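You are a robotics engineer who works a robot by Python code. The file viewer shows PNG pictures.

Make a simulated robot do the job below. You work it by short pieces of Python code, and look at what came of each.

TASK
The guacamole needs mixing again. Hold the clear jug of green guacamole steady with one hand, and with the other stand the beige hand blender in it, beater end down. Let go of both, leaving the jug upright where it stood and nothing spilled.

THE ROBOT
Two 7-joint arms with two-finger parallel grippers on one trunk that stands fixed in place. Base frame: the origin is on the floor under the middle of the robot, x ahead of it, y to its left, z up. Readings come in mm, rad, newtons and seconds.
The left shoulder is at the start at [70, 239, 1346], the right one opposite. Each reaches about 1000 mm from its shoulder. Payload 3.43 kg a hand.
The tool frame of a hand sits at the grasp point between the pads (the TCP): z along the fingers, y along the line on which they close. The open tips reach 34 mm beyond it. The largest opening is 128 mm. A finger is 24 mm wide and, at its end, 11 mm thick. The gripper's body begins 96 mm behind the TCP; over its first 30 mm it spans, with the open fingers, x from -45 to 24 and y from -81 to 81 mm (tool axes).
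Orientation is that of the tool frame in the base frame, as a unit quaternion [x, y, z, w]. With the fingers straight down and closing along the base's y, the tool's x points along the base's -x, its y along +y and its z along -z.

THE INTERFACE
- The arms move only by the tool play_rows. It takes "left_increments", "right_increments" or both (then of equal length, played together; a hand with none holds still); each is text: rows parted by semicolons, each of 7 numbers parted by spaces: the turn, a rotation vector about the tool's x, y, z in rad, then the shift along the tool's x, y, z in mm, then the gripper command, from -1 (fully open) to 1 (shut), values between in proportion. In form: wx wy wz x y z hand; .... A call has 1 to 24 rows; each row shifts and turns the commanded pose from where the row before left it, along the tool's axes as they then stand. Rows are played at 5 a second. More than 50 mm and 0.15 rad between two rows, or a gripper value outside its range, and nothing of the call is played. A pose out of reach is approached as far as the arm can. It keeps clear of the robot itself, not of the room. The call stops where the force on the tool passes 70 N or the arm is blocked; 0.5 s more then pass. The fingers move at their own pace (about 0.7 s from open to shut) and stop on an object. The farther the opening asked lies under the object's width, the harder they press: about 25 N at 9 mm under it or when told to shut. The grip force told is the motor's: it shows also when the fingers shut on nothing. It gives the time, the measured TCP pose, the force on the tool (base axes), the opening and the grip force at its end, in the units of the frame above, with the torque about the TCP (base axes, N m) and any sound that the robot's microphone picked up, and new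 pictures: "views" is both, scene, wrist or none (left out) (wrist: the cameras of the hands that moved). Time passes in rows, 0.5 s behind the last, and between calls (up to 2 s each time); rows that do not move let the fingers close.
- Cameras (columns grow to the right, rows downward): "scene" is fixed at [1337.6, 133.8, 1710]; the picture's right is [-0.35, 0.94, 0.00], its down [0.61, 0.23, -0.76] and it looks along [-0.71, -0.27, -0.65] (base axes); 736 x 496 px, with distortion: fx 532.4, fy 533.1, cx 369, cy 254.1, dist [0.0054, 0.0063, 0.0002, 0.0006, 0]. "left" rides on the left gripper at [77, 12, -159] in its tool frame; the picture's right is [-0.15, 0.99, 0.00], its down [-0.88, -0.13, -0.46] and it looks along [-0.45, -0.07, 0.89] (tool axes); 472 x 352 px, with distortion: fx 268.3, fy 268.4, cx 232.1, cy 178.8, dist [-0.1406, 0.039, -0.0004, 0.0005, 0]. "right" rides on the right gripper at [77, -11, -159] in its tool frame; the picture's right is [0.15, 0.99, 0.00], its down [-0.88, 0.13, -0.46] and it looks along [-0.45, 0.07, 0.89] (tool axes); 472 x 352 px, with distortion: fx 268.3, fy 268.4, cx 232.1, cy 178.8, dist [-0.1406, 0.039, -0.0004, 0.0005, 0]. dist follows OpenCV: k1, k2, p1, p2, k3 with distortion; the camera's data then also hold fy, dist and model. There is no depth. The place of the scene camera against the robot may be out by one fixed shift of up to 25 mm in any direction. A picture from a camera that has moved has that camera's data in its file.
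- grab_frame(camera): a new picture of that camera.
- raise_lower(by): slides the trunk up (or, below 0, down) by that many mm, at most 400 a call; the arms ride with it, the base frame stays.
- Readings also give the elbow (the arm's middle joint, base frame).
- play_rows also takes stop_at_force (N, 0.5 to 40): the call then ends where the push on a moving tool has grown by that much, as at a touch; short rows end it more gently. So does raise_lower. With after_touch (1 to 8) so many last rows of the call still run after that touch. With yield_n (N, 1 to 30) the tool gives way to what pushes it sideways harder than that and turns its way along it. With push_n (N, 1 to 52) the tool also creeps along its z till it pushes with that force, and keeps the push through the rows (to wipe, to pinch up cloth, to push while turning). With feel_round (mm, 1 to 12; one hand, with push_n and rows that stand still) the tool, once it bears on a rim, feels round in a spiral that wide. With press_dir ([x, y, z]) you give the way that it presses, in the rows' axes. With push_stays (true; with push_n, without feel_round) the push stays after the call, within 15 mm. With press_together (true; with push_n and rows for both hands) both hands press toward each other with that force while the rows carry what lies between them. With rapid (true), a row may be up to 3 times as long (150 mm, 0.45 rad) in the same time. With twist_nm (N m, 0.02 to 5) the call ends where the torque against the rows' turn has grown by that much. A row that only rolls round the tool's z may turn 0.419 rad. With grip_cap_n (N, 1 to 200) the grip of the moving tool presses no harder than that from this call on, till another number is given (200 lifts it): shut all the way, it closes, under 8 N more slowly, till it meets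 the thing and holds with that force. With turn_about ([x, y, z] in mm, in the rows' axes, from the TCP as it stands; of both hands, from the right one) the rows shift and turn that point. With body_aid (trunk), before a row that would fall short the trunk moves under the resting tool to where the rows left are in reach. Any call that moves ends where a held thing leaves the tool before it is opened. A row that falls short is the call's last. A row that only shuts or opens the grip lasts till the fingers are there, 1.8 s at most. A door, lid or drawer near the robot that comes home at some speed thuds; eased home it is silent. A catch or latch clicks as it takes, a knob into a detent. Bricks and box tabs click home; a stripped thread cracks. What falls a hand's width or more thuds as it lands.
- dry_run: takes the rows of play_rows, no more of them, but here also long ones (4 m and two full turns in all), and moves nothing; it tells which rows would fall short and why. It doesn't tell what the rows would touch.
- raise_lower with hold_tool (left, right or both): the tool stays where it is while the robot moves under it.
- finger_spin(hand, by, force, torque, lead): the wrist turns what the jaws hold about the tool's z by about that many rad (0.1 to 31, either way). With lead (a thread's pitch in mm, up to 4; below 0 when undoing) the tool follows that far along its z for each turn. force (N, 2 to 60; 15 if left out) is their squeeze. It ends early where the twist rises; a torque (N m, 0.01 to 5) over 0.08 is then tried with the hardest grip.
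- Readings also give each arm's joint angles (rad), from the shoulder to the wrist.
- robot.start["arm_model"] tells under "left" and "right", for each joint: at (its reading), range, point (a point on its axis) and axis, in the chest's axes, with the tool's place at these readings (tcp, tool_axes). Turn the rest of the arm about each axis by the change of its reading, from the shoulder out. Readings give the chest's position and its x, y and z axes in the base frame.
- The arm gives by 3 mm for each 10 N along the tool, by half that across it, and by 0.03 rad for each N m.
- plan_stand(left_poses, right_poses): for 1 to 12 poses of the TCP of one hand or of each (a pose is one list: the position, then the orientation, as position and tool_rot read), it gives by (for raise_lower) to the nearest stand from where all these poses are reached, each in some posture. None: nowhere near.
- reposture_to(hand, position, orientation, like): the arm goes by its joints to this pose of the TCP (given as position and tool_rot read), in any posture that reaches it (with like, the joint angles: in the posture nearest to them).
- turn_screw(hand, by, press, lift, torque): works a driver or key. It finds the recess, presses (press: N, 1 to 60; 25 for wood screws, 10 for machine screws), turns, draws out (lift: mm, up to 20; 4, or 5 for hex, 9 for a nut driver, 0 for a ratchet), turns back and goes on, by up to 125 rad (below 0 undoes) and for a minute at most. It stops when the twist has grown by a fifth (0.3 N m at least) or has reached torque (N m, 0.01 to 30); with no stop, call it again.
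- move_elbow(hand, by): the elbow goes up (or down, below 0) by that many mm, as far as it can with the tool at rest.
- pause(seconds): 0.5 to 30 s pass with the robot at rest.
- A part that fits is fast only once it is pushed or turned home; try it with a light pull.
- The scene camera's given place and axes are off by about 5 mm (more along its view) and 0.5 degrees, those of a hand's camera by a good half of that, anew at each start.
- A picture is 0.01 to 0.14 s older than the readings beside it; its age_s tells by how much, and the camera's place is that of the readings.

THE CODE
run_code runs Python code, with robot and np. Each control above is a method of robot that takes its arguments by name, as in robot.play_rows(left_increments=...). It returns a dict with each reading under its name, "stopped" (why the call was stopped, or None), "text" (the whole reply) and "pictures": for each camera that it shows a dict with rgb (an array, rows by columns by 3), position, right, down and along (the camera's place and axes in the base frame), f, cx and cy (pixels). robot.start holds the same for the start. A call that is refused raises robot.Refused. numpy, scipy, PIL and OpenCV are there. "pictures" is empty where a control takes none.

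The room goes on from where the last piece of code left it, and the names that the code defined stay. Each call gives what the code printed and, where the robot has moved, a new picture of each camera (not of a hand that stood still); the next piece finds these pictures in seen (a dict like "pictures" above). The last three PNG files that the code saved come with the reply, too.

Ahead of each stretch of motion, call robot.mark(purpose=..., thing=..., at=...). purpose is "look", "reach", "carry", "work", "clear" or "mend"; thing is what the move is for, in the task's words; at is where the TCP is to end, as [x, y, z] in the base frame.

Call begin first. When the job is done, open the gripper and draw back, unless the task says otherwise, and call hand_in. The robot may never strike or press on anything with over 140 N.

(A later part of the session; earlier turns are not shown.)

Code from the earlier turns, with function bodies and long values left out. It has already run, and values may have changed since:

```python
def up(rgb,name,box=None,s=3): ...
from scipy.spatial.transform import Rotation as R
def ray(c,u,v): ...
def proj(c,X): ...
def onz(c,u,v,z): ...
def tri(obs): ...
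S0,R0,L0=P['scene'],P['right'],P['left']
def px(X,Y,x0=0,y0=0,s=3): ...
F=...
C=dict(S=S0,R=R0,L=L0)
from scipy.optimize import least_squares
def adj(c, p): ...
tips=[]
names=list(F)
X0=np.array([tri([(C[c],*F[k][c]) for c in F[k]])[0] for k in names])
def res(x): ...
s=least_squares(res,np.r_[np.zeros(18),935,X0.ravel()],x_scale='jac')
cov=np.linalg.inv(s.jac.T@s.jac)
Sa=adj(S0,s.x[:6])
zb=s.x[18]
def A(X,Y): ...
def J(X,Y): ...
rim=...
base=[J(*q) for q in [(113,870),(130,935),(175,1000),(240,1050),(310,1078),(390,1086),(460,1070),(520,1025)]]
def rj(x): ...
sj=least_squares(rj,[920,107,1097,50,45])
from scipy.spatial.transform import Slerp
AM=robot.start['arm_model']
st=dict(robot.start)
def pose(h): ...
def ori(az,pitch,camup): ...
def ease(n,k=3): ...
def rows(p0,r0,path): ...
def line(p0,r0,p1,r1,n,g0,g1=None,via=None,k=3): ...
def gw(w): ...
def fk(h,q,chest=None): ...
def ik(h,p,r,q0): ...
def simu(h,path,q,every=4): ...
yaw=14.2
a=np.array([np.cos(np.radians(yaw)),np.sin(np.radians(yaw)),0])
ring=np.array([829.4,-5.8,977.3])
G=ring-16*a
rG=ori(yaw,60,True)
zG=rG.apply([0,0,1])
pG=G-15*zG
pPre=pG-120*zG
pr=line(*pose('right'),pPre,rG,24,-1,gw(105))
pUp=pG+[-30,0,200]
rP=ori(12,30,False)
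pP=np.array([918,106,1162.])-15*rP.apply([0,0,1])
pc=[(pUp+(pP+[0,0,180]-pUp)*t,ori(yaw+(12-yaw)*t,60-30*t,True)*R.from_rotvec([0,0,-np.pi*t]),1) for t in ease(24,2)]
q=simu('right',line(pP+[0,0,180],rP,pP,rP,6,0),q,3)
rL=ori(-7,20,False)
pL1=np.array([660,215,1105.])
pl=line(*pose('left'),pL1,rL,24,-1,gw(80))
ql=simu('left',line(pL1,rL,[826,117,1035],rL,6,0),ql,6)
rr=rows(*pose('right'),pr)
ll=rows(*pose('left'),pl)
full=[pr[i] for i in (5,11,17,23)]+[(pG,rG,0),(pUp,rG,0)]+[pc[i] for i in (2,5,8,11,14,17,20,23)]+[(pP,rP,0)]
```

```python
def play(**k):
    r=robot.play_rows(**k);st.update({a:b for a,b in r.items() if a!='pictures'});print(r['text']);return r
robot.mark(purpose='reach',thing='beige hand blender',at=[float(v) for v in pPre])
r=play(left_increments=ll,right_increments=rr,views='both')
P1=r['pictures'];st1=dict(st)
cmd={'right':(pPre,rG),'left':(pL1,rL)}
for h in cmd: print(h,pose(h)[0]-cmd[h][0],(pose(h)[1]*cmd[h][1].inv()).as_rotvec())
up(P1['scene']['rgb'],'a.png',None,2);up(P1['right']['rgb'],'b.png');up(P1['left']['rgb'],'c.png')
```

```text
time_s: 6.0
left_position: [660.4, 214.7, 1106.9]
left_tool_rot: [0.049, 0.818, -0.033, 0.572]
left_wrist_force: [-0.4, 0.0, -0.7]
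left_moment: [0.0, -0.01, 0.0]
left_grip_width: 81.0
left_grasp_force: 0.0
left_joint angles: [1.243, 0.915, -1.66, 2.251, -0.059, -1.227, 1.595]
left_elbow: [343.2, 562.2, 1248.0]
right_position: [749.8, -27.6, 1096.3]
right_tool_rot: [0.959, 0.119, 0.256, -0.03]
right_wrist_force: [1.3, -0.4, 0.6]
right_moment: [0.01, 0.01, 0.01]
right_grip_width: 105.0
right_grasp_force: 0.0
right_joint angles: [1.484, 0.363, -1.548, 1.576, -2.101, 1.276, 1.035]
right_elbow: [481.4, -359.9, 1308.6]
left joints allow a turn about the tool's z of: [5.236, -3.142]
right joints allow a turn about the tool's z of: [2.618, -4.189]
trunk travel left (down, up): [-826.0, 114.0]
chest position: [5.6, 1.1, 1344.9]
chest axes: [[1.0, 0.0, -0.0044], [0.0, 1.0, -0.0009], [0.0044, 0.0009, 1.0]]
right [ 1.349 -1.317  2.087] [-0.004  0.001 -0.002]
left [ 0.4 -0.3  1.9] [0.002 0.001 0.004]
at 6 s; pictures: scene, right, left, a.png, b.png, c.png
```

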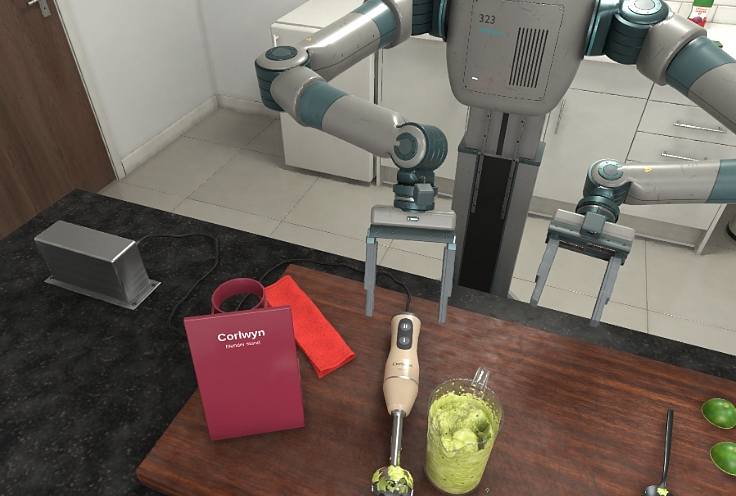

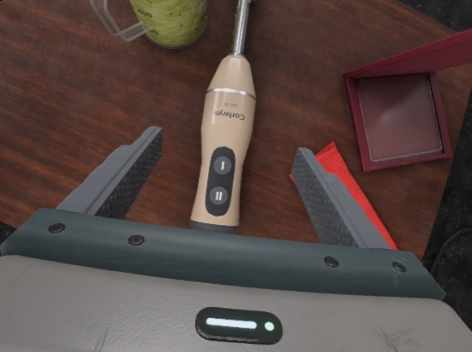

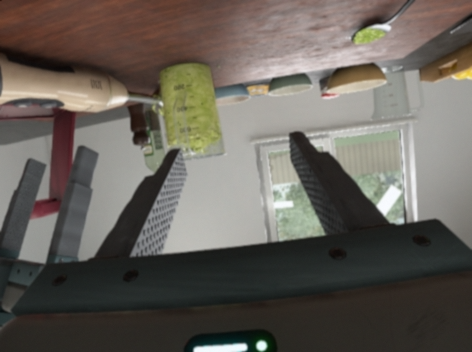

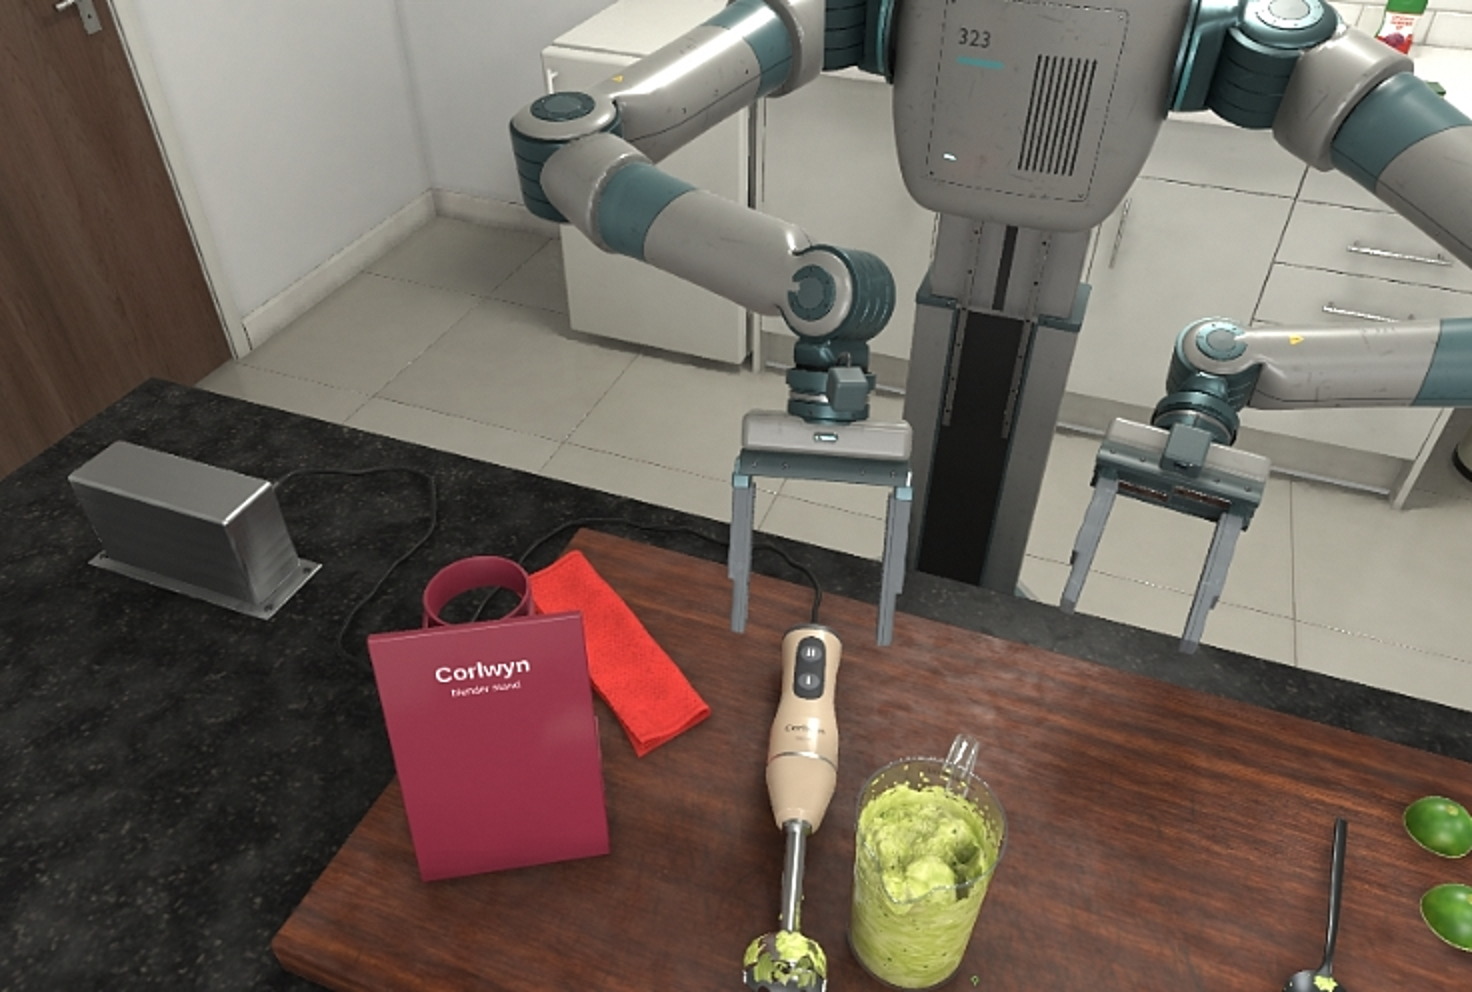

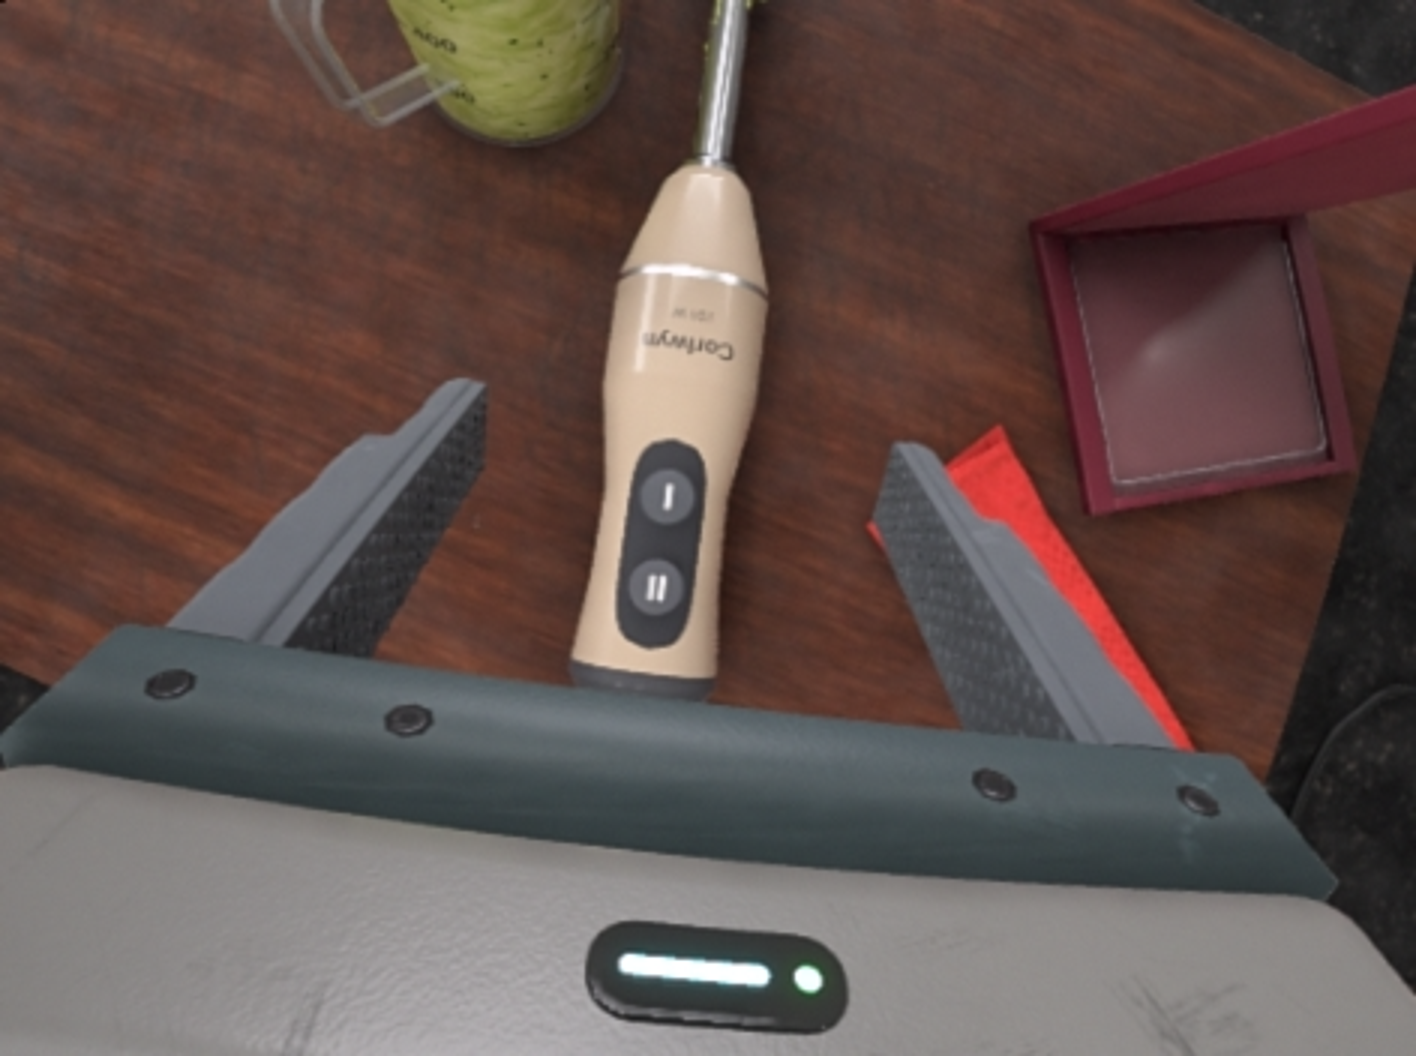

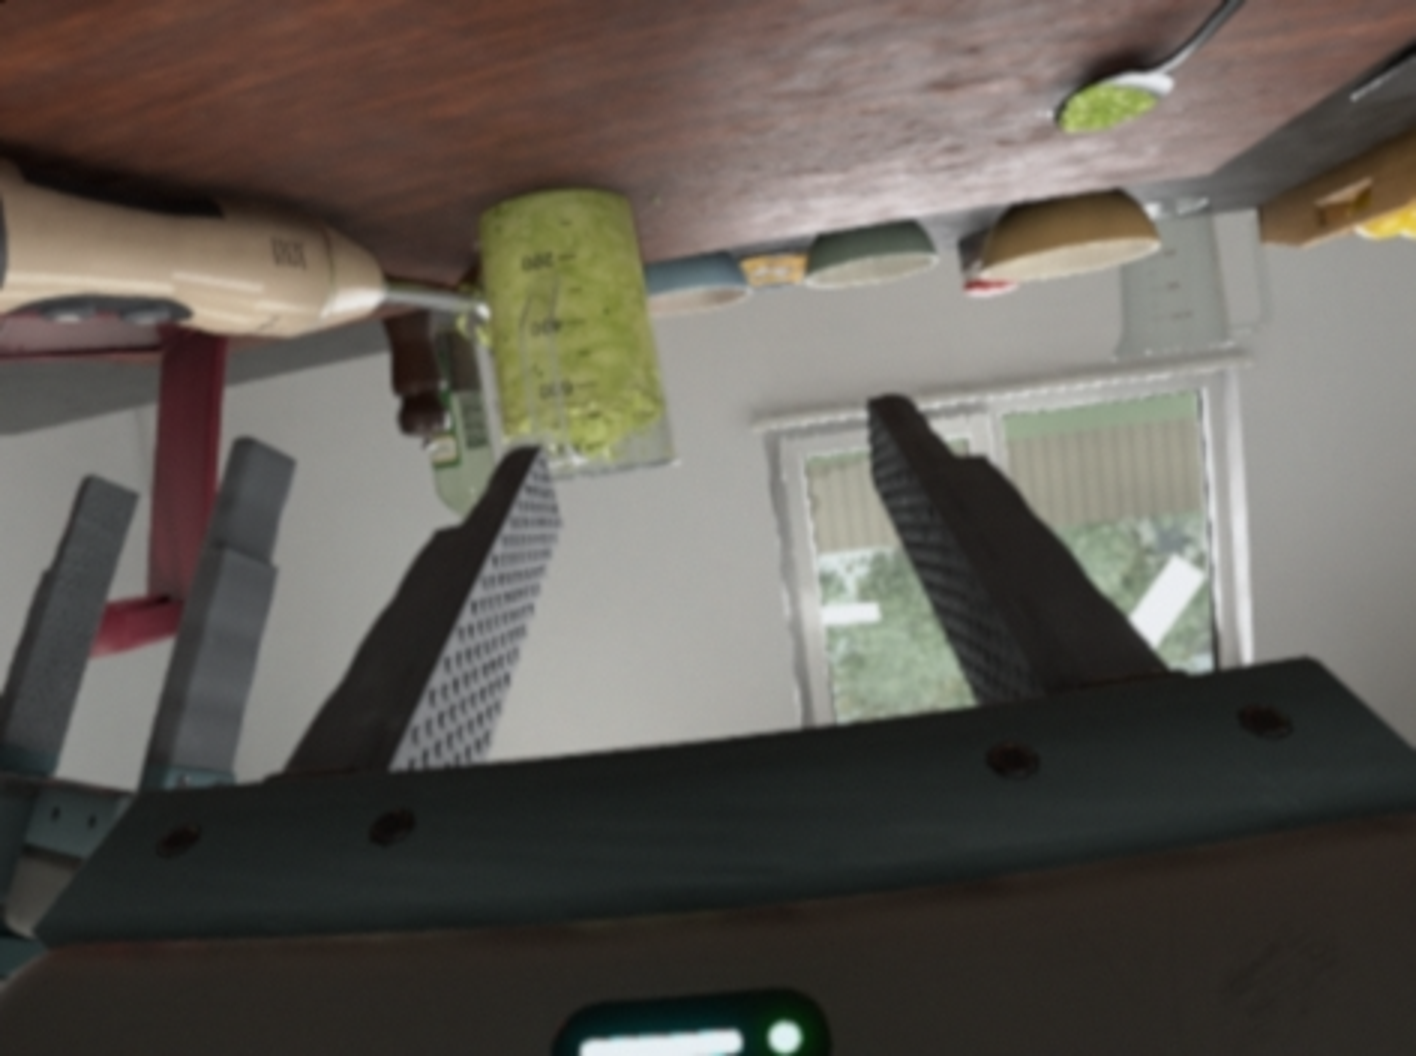

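```python
S1,R1,L1=P1['scene'],P1['right'],P1['left']
up(S1['rgb'],'a.png',(350,270,620,340),5)
up(R1['rgb'],'b.png',(80,0,280,130),7)
up(L1['rgb'],'c.png',(100,50,240,170),9)
```

```text
at 6 s; pictures: a.png, b.png, c.png
```

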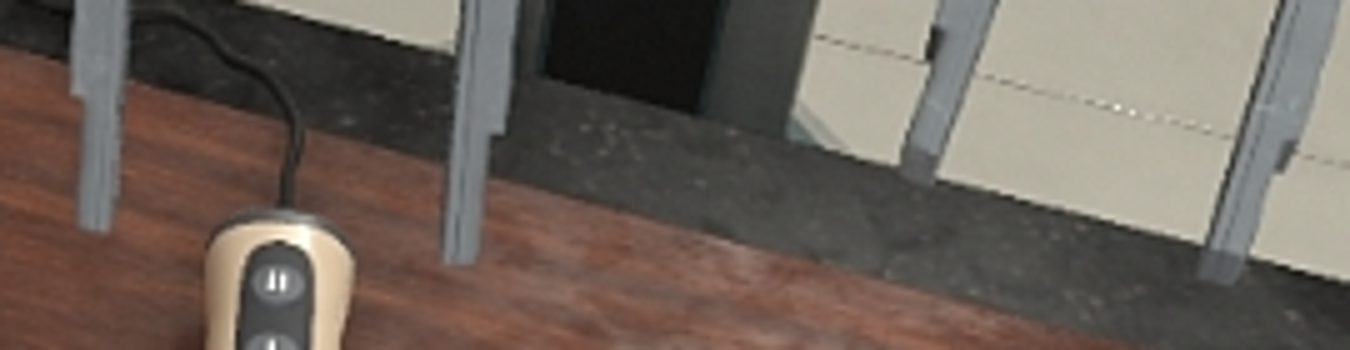

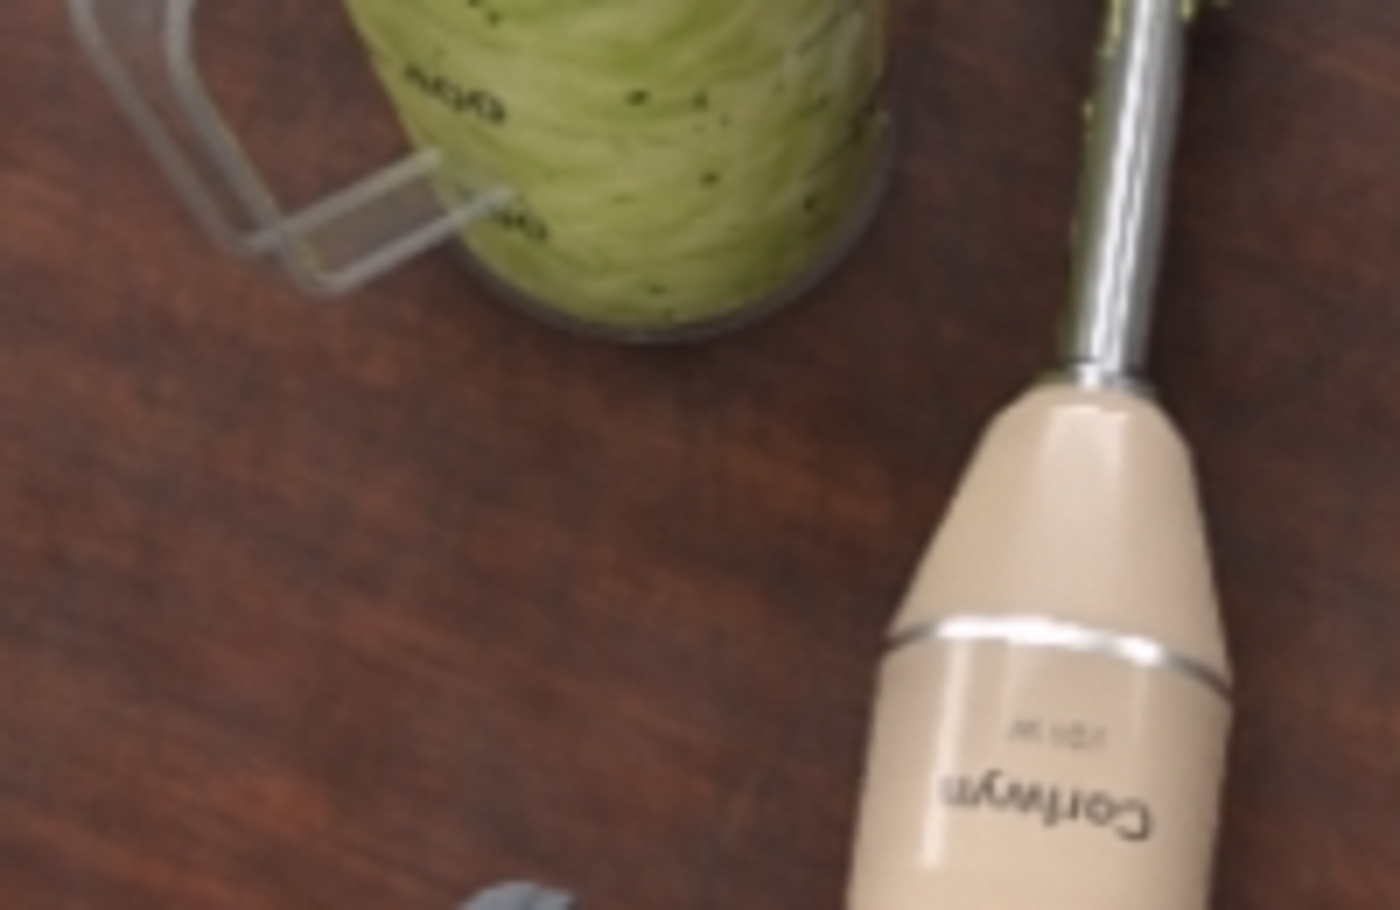

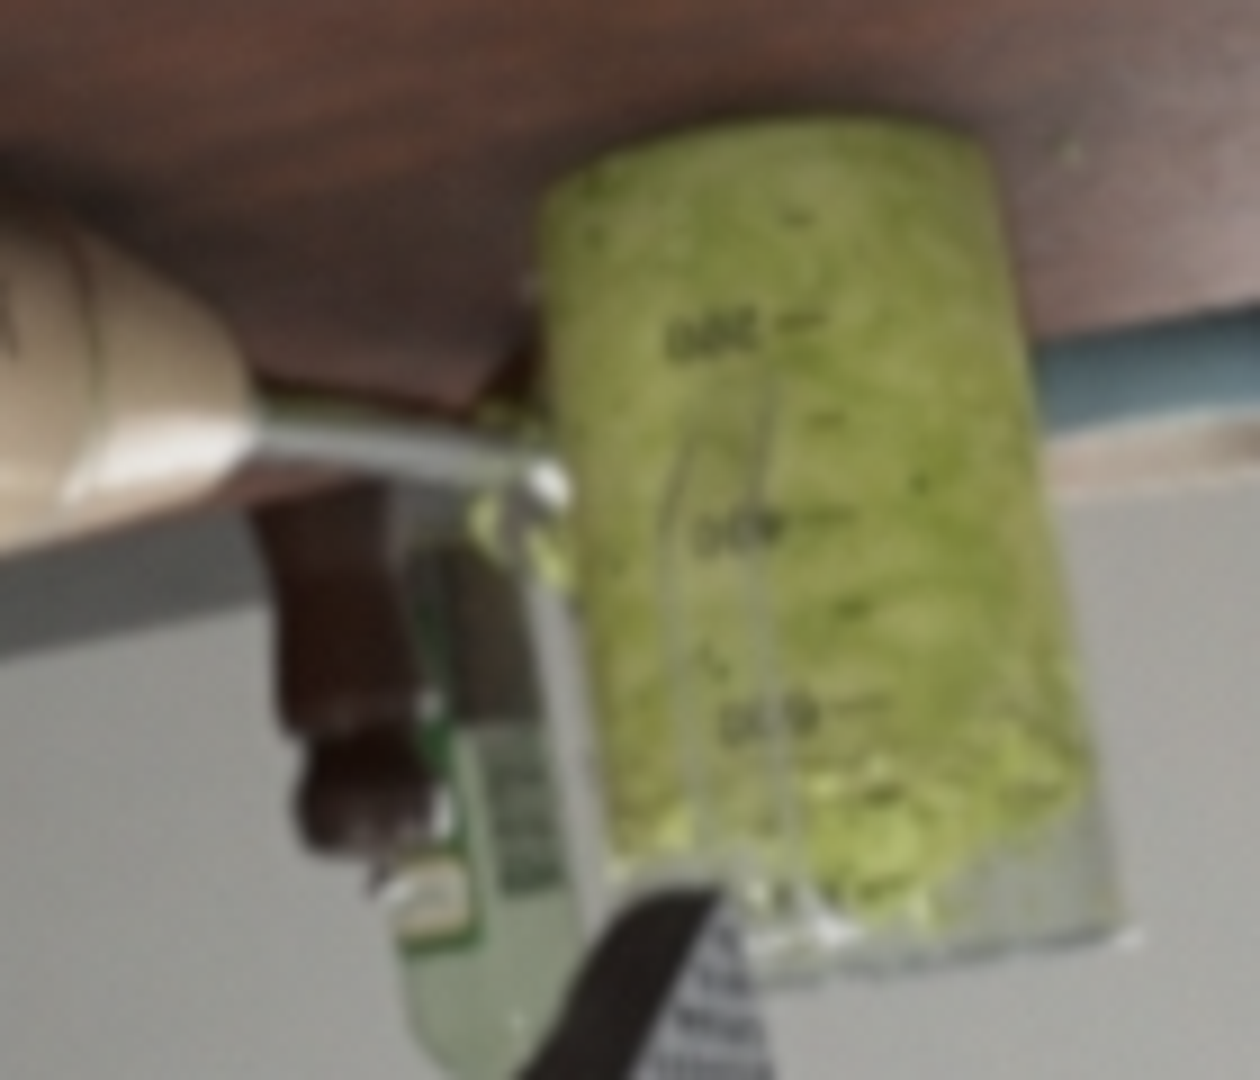

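```python
C.update(R1=R1,L1=L1,S1=S1)
F['btn II'].update(R1=px(656,587),L1=px(68,314));F['btn I'].update(R1=px(668,496),L1=px(145,317))
F['cloth c2']=dict(S=px(631,755,250,230,6),R1=px(1002,425))
F['board drop']=dict(S=J(619,1042),L1=px(1072,152,100,50,9))
F['400']=dict(R1=px(455,95,80,0,7),L1=px(738,533,100,50,9))
F['200']=dict(R1=px(503,215,80,0,7),L1=px(717,335,100,50,9))
F['logo']=dict(R1=px(1047,808,80,0,7),S=A(362,422))
def tp(s_,h,v): return np.array(s_[h+'_position'])+R.from_quat(s_[h+'_tool_rot']).apply(v)
known=[('S',X,uv) for X,uv in tips]
known+=[('S',tp(st1,'right',[0,58,34]),px(95,229,350,270,5)),('S',tp(st1,'right',[0,-58,34]),px(459,262,350,270,5)),
 ('S',tp(st1,'left',[0,-46,34]),px(919,166,350,270,5)),('S',tp(st1,'left',[0,46,34]),px(1222,267,350,270,5)),
 ('L1',tp(st1,'right',[0,-63.5,34]),px(270,448)),('L1',tp(st1,'right',[0,52.5,34]),px(115,485)),
 ('R1',tp(st1,'right',[0,-52.5,34]),px(486,424)),('R1',tp(st1,'right',[0,52.5,34]),px(884,483)),
 ('L1',tp(st1,'left',[0,-40.5,34]),px(552,484)),('L1',tp(st1,'left',[0,40.5,34]),px(869,440))]
names=list(F)
X0=np.array([tri([(C[c],*F[k][c]) for c in F[k]])[0] for k in names])
baseR=[px(*q,80,0,7) for q in [(470,265),(530,318),(600,340),(660,345),(730,328),(800,285),(860,215),(895,130)]]
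def res(x,v=False):
    cs={k:adj(C[k],x[6*'SRL'.index(k[0]):][:6]) for k in C}
    X=x[24:].reshape(-1,3);zb=x[18];j=x[19:24];r=[]
    r+=list(x[0:3]/13)+list(x[3:6]/.007)+list(x[6:9]/2.5)+list(x[9:12]/.005)+list(x[12:15]/2.5)+list(x[15:18]/.005)
    for k,Xi in zip(names,X):
        for c,uv in F[k].items():
            e=proj(cs[c],Xi)[0]-uv;r+=list(e/.7)
            if v and np.abs(e).max()>1: print(k,c,e)
        if k.startswith('board'): r.append((Xi[2]-zb)/.5)
    for c,Xi,uv in known:
        e=proj(cs[c],Xi)[0]-uv;r+=list(e/1.)
        if v and np.abs(e).max()>1: print('tip',c,e)
    r+=[(np.linalg.norm(onz(cs['S'],*q,j[2])[:2]-j[:2])-j[3])/1 for q in rim]
    r+=[(np.linalg.norm(onz(cs['S'],*q,zb+1)[:2]-j[:2])-j[4])/1 for q in base]
    r+=[(np.linalg.norm(onz(cs['R1'],*q,zb+1)[:2]-j[:2])-j[4])/1 for q in baseR]
    return np.array(r)
s2=least_squares(res,np.r_[s.x[:19],sj.x,X0.ravel()],x_scale='jac',loss='soft_l1');res(s2.x,True)
cal=s2.x[:18].reshape(3,6);zb=s2.x[18];jug=s2.x[19:24]
print(s2.cost,cal,zb,jug)
for k,Xi in zip(names,s2.x[24:].reshape(-1,3)):print(k,Xi)
def cam(c,k): return adj(c,cal['SRL'.index(k)])
Sa,R1a,L1a=cam(S0,'S'),cam(R1,'R'),cam(L1,'L')
for l,r_ in [((571,662),(717,682)),((596,540),(723,555)),((604,470),(733,488)),((603,385),(754,405)),((610,330),(762,350)),((620,274),(768,297)),((668,178),(747,188)),((697,140),(729,144)),((718,15),(747,19))]:
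    a_,b_=onz(R1a,*px(*l),zb+29.5),onz(R1a,*px(*r_),zb+29.5);print('R',(a_+b_)/2,np.linalg.norm(a_-b_))
for l,r_ in [((305,210),(455,218)),((265,525),(446,535)),((304,900),(347,902)),((208,1040),(417,1055))]:
    a_,b_=onz(Sa,*A(*l),zb+29.5),onz(Sa,*A(*r_),zb+29.5);print('S',(a_+b_)/2,np.linalg.norm(a_-b_))
def onplane(c,uv,p,n):
    o,d=ray(c,*uv);return o+d*((np.array(p)-o)@n)/(d@n)
nb=np.array([-a[1],a[0],0])
for q in [(260,420),(500,470),(0,195),(0,555)]: print('L axis',onplane(L1a,px(*q,100,50,9),ring,nb))
print('handle low corners',tri([(R1a,*px(245,252,80,0,7)),(L1a,*px(755,510,100,50,9))]),tri([(R1a,*px(322,292,80,0,7)),(L1a,*px(668,520,100,50,9))]))
print('handle root',tri([(R1a,*px(440,155,80,0,7)),(L1a,*px(772,385,100,50,9))]),tri([(R1a,*px(512,192,80,0,7)),(L1a,*px(700,395,100,50,9))]))
print('handle top',tri([(Sa,*J(637,88)),(L1a,*px(797,900,100,50,9))]),tri([(Sa,*J(555,58)),(L1a,*px(708,900,100,50,9))]))
```

```text
cloth c1 S [1.034 0.418]
cloth c2 S [-22.042  -0.487]
tip L1 [ 2.019 -1.325]
tip L1 [ 1.48  -1.487]
52.3381704827615 [[-6.511  1.858  6.071  0.001  0.001 -0.007]
 [ 0.493  2.316 -1.543 -0.005  0.007 -0.004]
 [-0.276  1.094  3.094 -0.001 -0.008 -0.002]] 951.5576511312875 [ 919.534  106.808 1099.294   48.684   43.836]
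board corner [ 597.554 -327.223  951.399]
cloth c1 [ 640.318 -306.437  960.098]
btn II [ 729.845  -31.157 1005.471]
btn I [ 759.636  -23.513 1004.882]
board c2 [595.45  521.654 951.553]
spoon end [699.548 412.331 953.356]
lime1 [679.758 483.521 956.134]
cloth c2 [ 829.831 -124.744 1002.925]
board drop [936.947 160.996 951.763]
400 [ 872.625  108.286 1022.32 ]
200 [874.173 108.783 989.218]
logo [ 810.002  -10.685 1007.634]
R [699.459 -39.413 981.058] 53.861509861064356
R [743.842 -27.81  981.058] 46.88595108088494
R [768.497 -21.522 981.058] 47.98747415999454
R [799.075 -13.328 981.058] 56.63382560543189
R [819.632  -8.136 981.058] 57.4424040524573
R [840.501  -3.047 981.058] 56.604621059343714
R [880.883   7.544 981.058] 30.714635288825082
R [897.699  11.93  981.058] 12.557920098600935
R [952.493  25.033 981.058] 11.80157484509669
S [698.374 -38.71  981.058] 54.50743738128493
S [831.99   -4.493 981.058] 58.699096947646055
S [956.245  26.979 981.058] 12.378385440367717
S [998.031  37.152 981.058] 57.64097573920269
L axis [896.49   11.176 981.162]
L axis [961.197  27.55  985.12 ]
L axis [845.42   -1.746 948.18 ]
L axis [ 834.886   -4.412 1009.111]
handle low corners (array([ 837.5,  124.1, 1025.6]), [0.5, 0.5]) (array([ 836. ,  111.1, 1025.1]), [0.1, 0.1])
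handle root (array([874.8, 117.5, 999.4]), [0.1, 0.1]) (array([873.7, 105. , 998.7]), [0.5, 0.5])
handle top (array([ 834. ,  123.8, 1084.2]), [0.6, 0.6]) (array([ 831.9,  109.6, 1082.5]), [0.4, 0.4])
at 6 s; pictures: none, as the robot has not moved
```

```python
F['cloth c2']['S']=px(420,888,250,230,6)
s2=least_squares(res,s2.x,x_scale='jac',loss='soft_l1');res(s2.x,True)
cal=s2.x[:18].reshape(3,6);zb=s2.x[18];jug=s2.x[19:24]
print(s2.cost,cal,zb,jug)
for k,Xi in zip(names,s2.x[24:].reshape(-1,3)):print(k,Xi)
Sa,R1a,L1a=cam(S0,'S'),cam(R1,'R'),cam(L1,'L')
for l,r_ in [((571,662),(717,682)),((603,385),(754,405)),((620,274),(768,297)),((718,15),(747,19))]:
    a_,b_=onz(R1a,*px(*l),zb+29),onz(R1a,*px(*r_),zb+29);print('R',(a_+b_)/2,np.linalg.norm(a_-b_))
print('handle low corners',tri([(R1a,*px(245,252,80,0,7)),(L1a,*px(755,510,100,50,9))]),tri([(R1a,*px(322,292,80,0,7)),(L1a,*px(668,520,100,50,9))]))
print('handle top',tri([(Sa,*J(637,88)),(L1a,*px(797,900,100,50,9))]),tri([(Sa,*J(555,58)),(L1a,*px(708,900,100,50,9))]))
```

```text
tip L1 [ 2.024 -1.318]
tip L1 [ 1.487 -1.472]
tip R1 [1.027 0.335]
21.12436489310324 [[-6.585  2.772  6.277  0.001  0.001 -0.008]
 [ 0.601  2.452 -1.927 -0.005  0.007 -0.004]
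 [-0.279  1.114  2.993 -0.001 -0.008 -0.002]] 951.6180313412774 [ 919.599  106.912 1099.133   48.672   43.799]
board corner [ 597.469 -327.185  951.453]
cloth c1 [ 640.314 -306.469  959.993]
btn II [ 729.816  -31.163 1005.458]
btn I [ 759.635  -23.519 1004.844]
board c2 [595.506 521.81  951.614]
spoon end [699.518 412.291 953.525]
lime1 [679.719 483.448 956.33 ]
cloth c2 [ 847.316 -143.93   954.525]
board drop [936.942 161.092 951.819]
400 [ 872.774  108.38  1022.356]
200 [874.321 108.882 989.223]
logo [ 810.064  -10.678 1007.553]
R [699.305 -39.511 980.618] 54.00991819387491
R [799.205 -13.366 980.618] 56.79460634695986
R [840.753  -3.06  980.618] 56.76727111583617
R [953.092  25.091 980.618] 11.836498531741896
handle low corners (array([ 837.6,  124.2, 1025.7]), [0.4, 0.4]) (array([ 836. ,  111.2, 1025.2]), [0.1, 0.1])
handle top (array([ 834.1,  123.9, 1084.2]), [0.7, 0.7]) (array([ 832. ,  109.7, 1082.5]), [0.3, 0.3])
at 6 s; pictures: none, as the robot has not moved
```

```python
G=np.array([816,-9.2,979.5]);pG=G-14*zG
robot.mark(purpose='reach',thing='beige hand blender',at=[float(v) for v in pG])
r=play(right_increments=rows(*pose('right'),line(*pose('right'),pG,rG,9,gw(105),gw(80))),views='none')
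print(pose('right')[0]-pG,(pose('right')[1]*rG.inv()).as_rotvec())
if np.linalg.norm(st['right_wrist_force'])<5 and np.linalg.norm(pose('right')[0]-pG)<4:
    r=play(right_increments='0 0 0 0 0 0 1; 0 0 0 0 0 0 1',views='both')
    P2=r['pictures'];st2=dict(st)
    P2['left']=robot.grab_frame(camera='left')['pictures']['left']
    up(P2['scene']['rgb'],'a.png',(250,200,550,496),4);up(P2['right']['rgb'],'b.png');up(P2['left']['rgb'],'c.png')
```

```text
rows 9 max [ 0.001 17.359]
time_s: 8.2
left_position: [660.4, 214.8, 1107.0]
left_tool_rot: [0.049, 0.818, -0.033, 0.572]
left_wrist_force: [-0.3, 0.4, 0.7]
left_moment: [0.02, 0.0, 0.03]
left_grip_width: 81.0
left_grasp_force: 0.1
left_joint angles: [1.243, 0.915, -1.66, 2.253, -0.059, -1.229, 1.595]
left_elbow: [343.2, 562.2, 1248.0]
right_position: [807.1, -8.3, 990.5]
right_tool_rot: [0.958, 0.12, 0.259, -0.031]
right_wrist_force: [0.3, 0.2, 0.2]
right_moment: [-0.01, 0.01, 0.01]
right_grip_width: 80.9
right_grasp_force: 0.1
right_joint angles: [1.344, 0.229, -1.58, 1.227, -2.171, 1.077, 0.894]
right_elbow: [486.0, -301.7, 1246.6]
right joints allow a turn about the tool's z of: [2.618, -4.014]
trunk travel left (down, up): [-826.0, 114.0]
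chest position: [5.8, 1.4, 1344.9]
chest axes: [[1.0, 0.0, -0.0046], [0.0, 1.0, -0.0011], [0.0046, 0.0011, 1.0]]
[-2.114  2.617 -1.124] [-0.002 -0.005  0.001]
time_s: 9.0
left_position: [660.5, 214.7, 1106.9]
left_tool_rot: [0.049, 0.818, -0.033, 0.572]
left_wrist_force: [-0.3, 1.1, -0.2]
left_mean force: [0.22, -0.1, 0.09]
left_moment: [0.01, 0.01, -0.03]
left_grip_width: 81.0
left_grasp_force: 0.1
left_joint angles: [1.243, 0.915, -1.66, 2.251, -0.059, -1.229, 1.595]
left_elbow: [343.2, 562.2, 1248.0]
right_position: [808.7, -9.6, 990.2]
right_tool_rot: [0.958, 0.12, 0.259, -0.031]
right_wrist_force: [1.4, -1.3, 0.3]
right_mean force: [0.75, -0.47, 0.5]
right_moment: [0.02, -0.06, -0.01]
right_grip_width: 56.5
right_grasp_force: 25.1
right_joint angles: [1.344, 0.227, -1.58, 1.225, -2.171, 1.077, 0.89]
right_elbow: [486.0, -301.7, 1246.6]
right joints allow a turn about the tool's z of: [2.618, -4.014]
trunk travel left (down, up): [-826.0, 114.0]
chest position: [5.9, 1.2, 1344.9]
chest axes: [[1.0, 0.0, -0.0046], [0.0, 1.0, -0.001], [0.0046, 0.001, 1.0]]
at 9 s; pictures: scene, right, a.png, b.png, c.png
```

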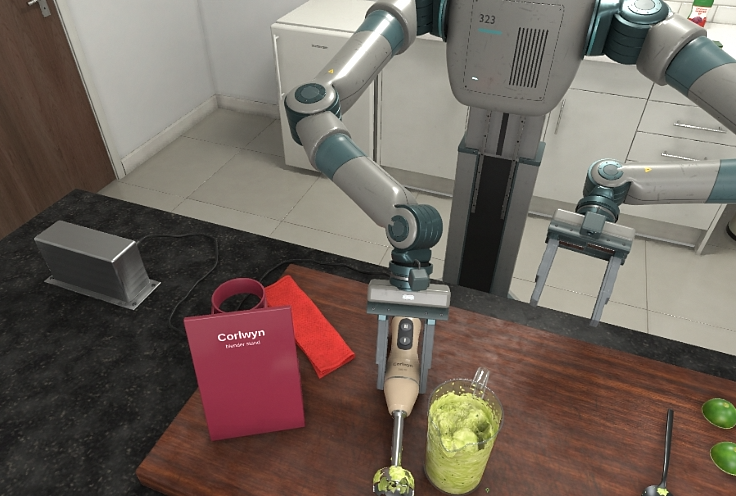

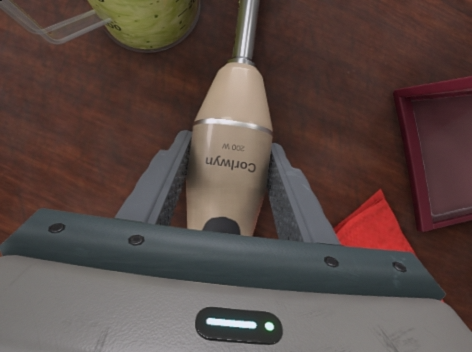

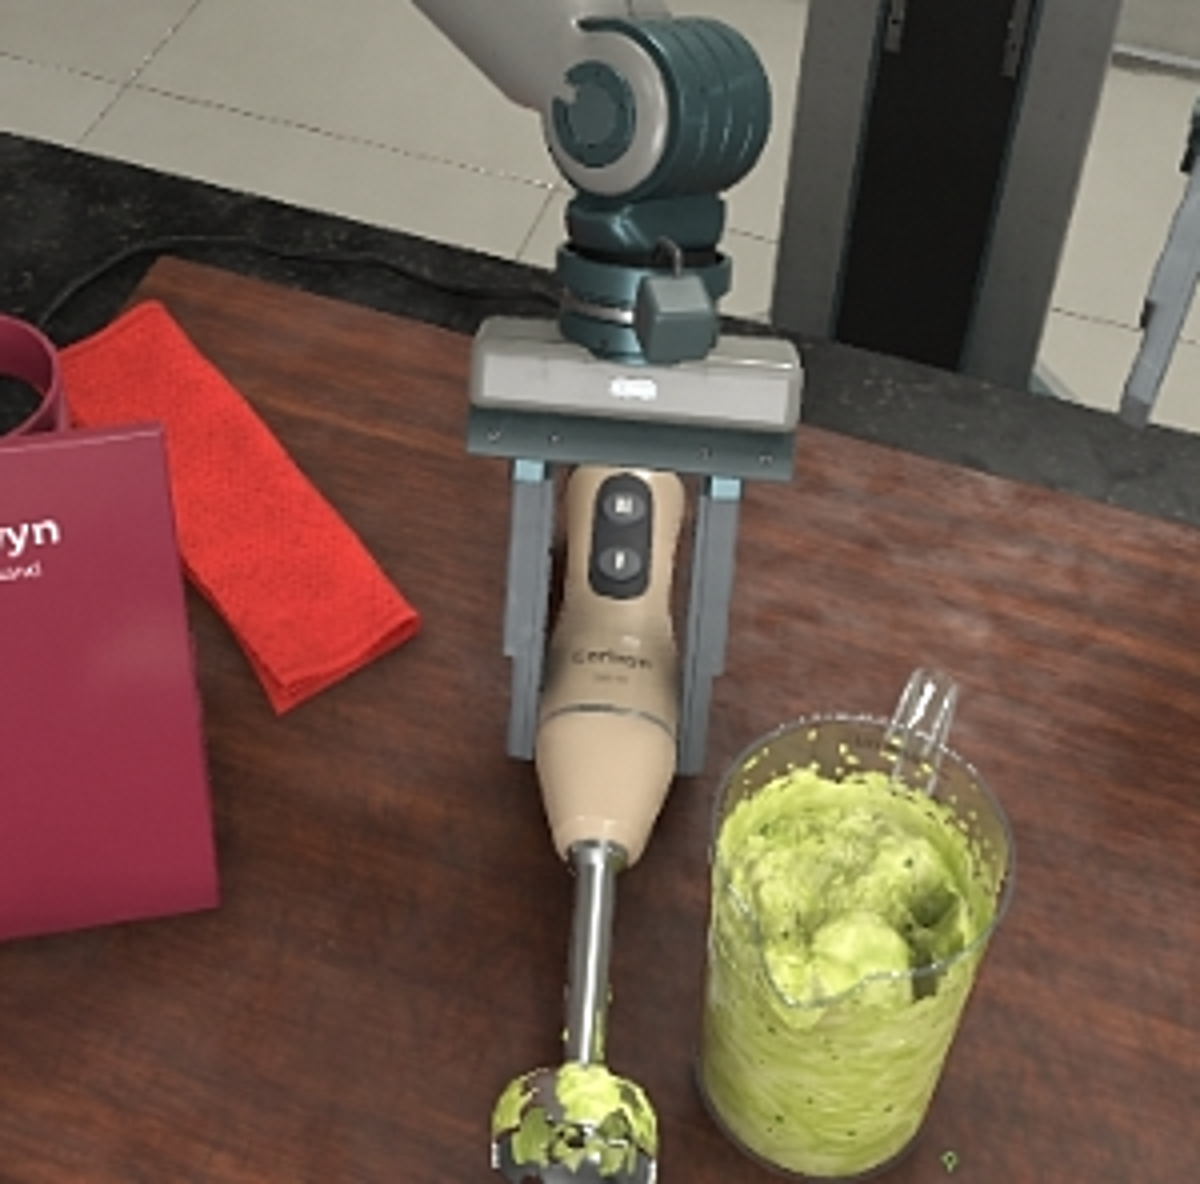

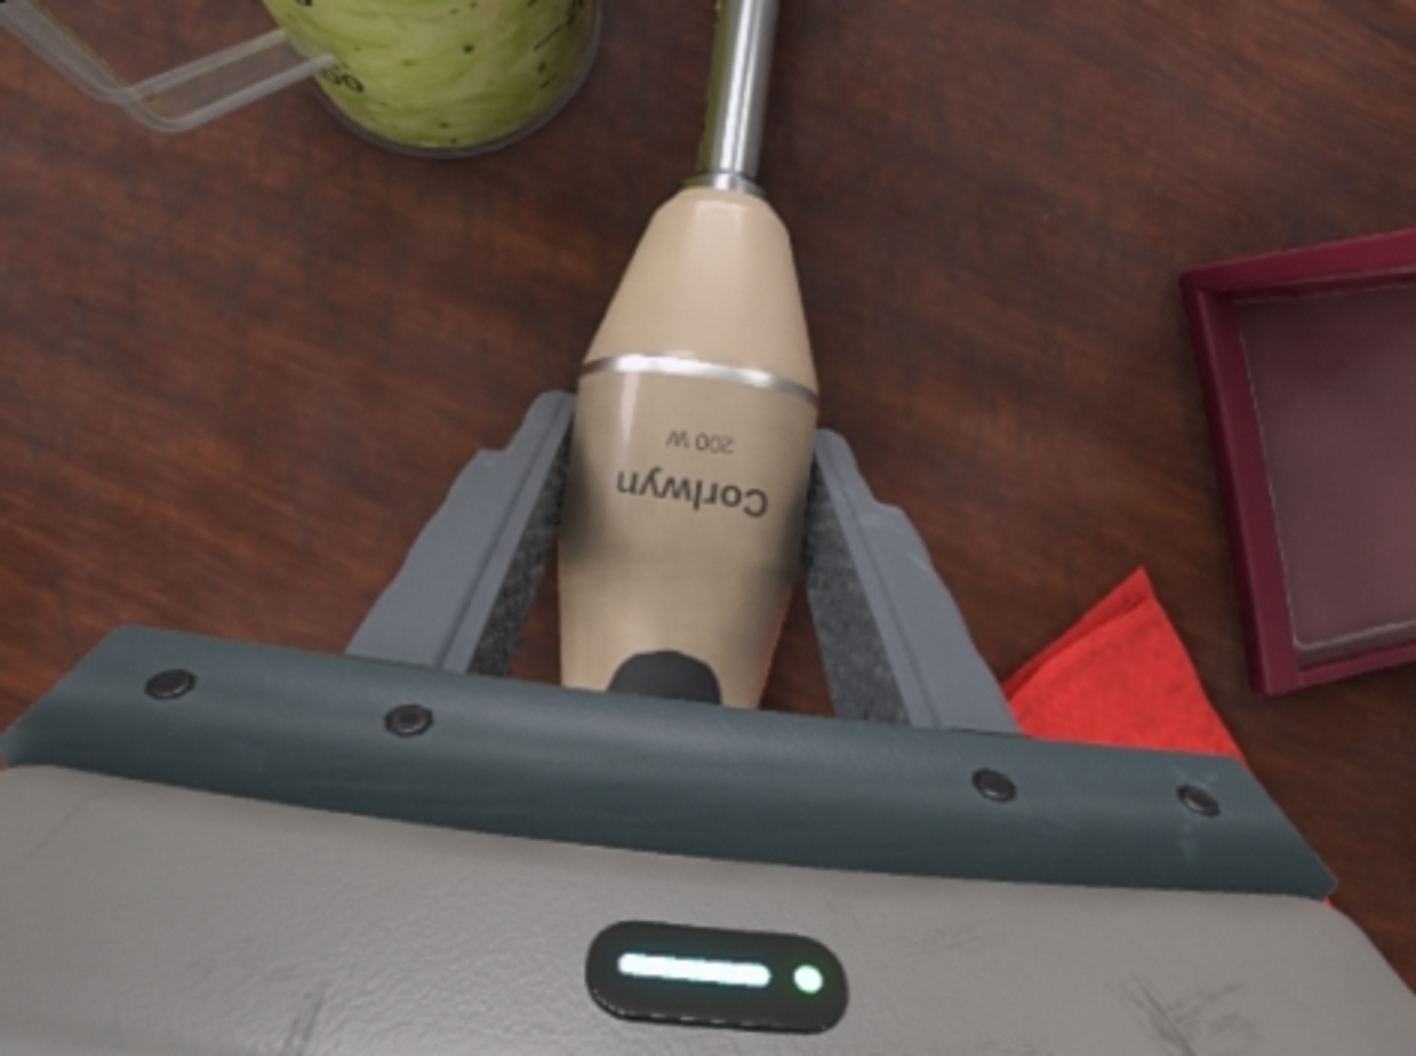

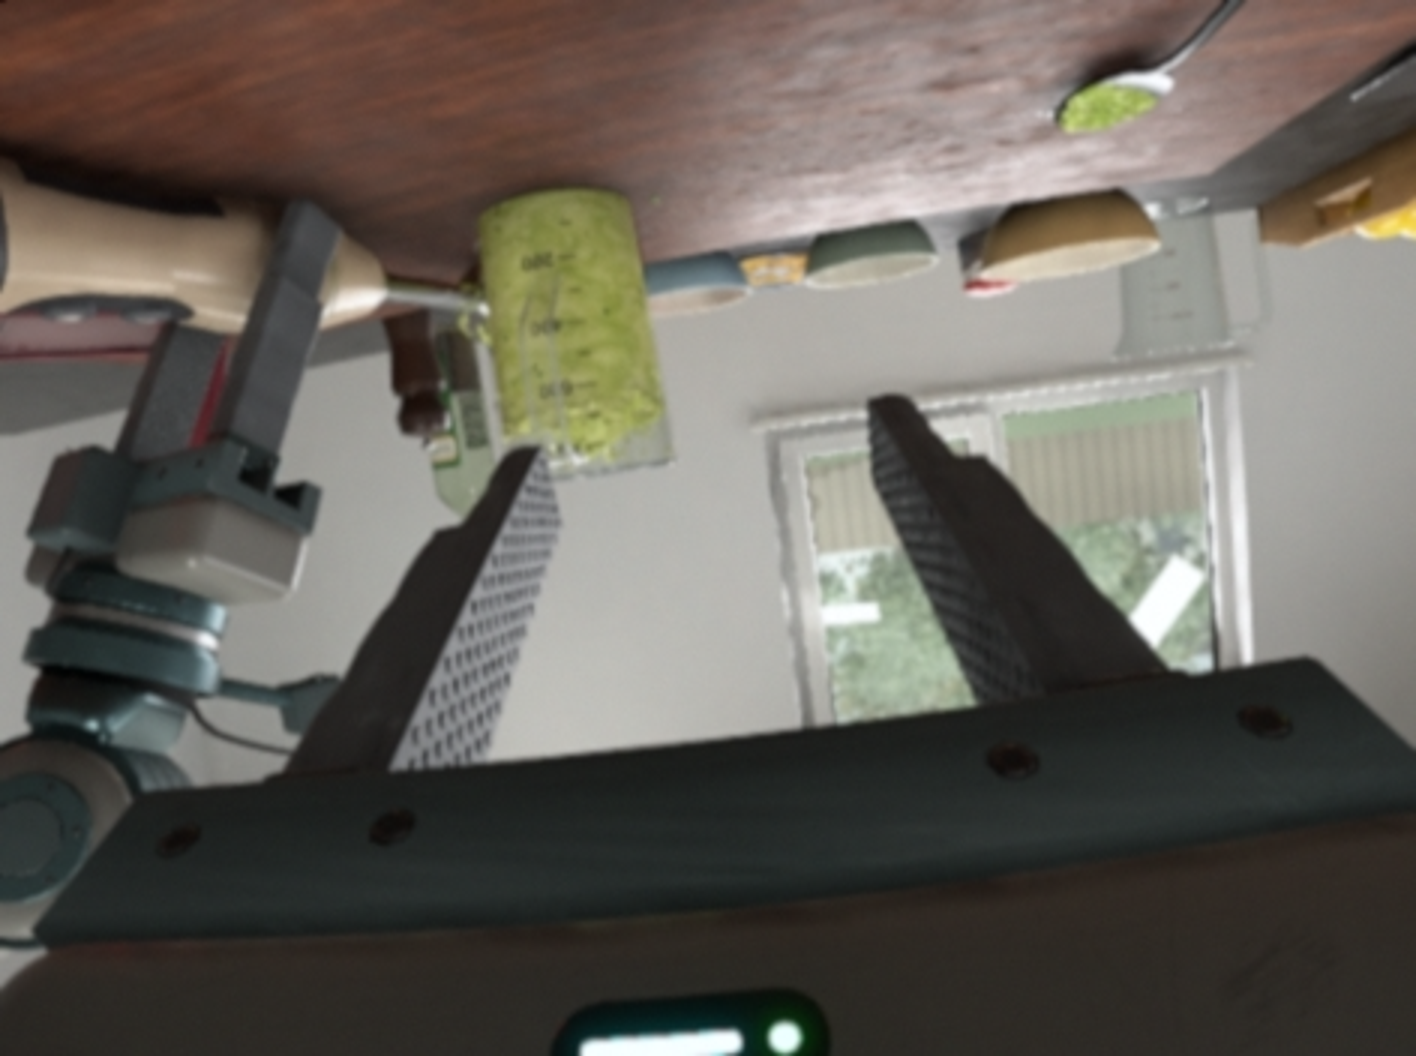

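```python
pUp=pG+[0,0,160]
robot.mark(purpose='carry',thing='beige hand blender',at=[float(v) for v in pUp])
r=play(right_increments=rows(pG,rG,line(pG,rG,pUp,rG,11,1,k=4)),views='both')
P3=r['pictures'];st3=dict(st);P3['left']=robot.grab_frame(camera='left')['pictures']['left']
print(pose('right')[0]-pUp)
up(P3['scene']['rgb'],'a.png',None,2);up(P3['right']['rgb'],'b.png');up(P3['left']['rgb'],'c.png')
```

```text
rows 11 max [ 0. 20.]
time_s: 12.1
left_position: [660.9, 214.7, 1106.7]
left_tool_rot: [0.049, 0.819, -0.033, 0.571]
left_wrist_force: [-0.3, 1.2, -0.4]
left_moment: [0.01, -0.01, -0.01]
left_grip_width: 81.0
left_grasp_force: 0.0
left_joint angles: [1.239, 0.915, -1.66, 2.253, -0.063, -1.229, 1.597]
left_elbow: [340.6, 556.6, 1248.5]
right_position: [808.8, -10.2, 1150.9]
right_tool_rot: [0.958, 0.121, 0.26, -0.031]
right_wrist_force: [0.1, 0.0, -8.9]
right_moment: [0.07, -0.13, 0.01]
right_grip_width: 56.5
right_grasp_force: 25.0
right_joint angles: [1.55, 0.257, -1.496, 1.318, -2.007, 1.272, 0.857]
right_elbow: [493.3, -317.1, 1340.3]
right joints allow a turn about the tool's z of: [2.618, -3.84]
trunk travel left (down, up): [-826.0, 114.0]
chest position: [6.7, 0.9, 1344.5]
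chest axes: [[1.0, 0.0, -0.0055], [0.0, 1.0, -0.001], [0.0055, 0.001, 1.0]]
[-0.414  0.717 -0.724]
at 12 s; pictures: scene, right, a.png, b.png, c.png
```

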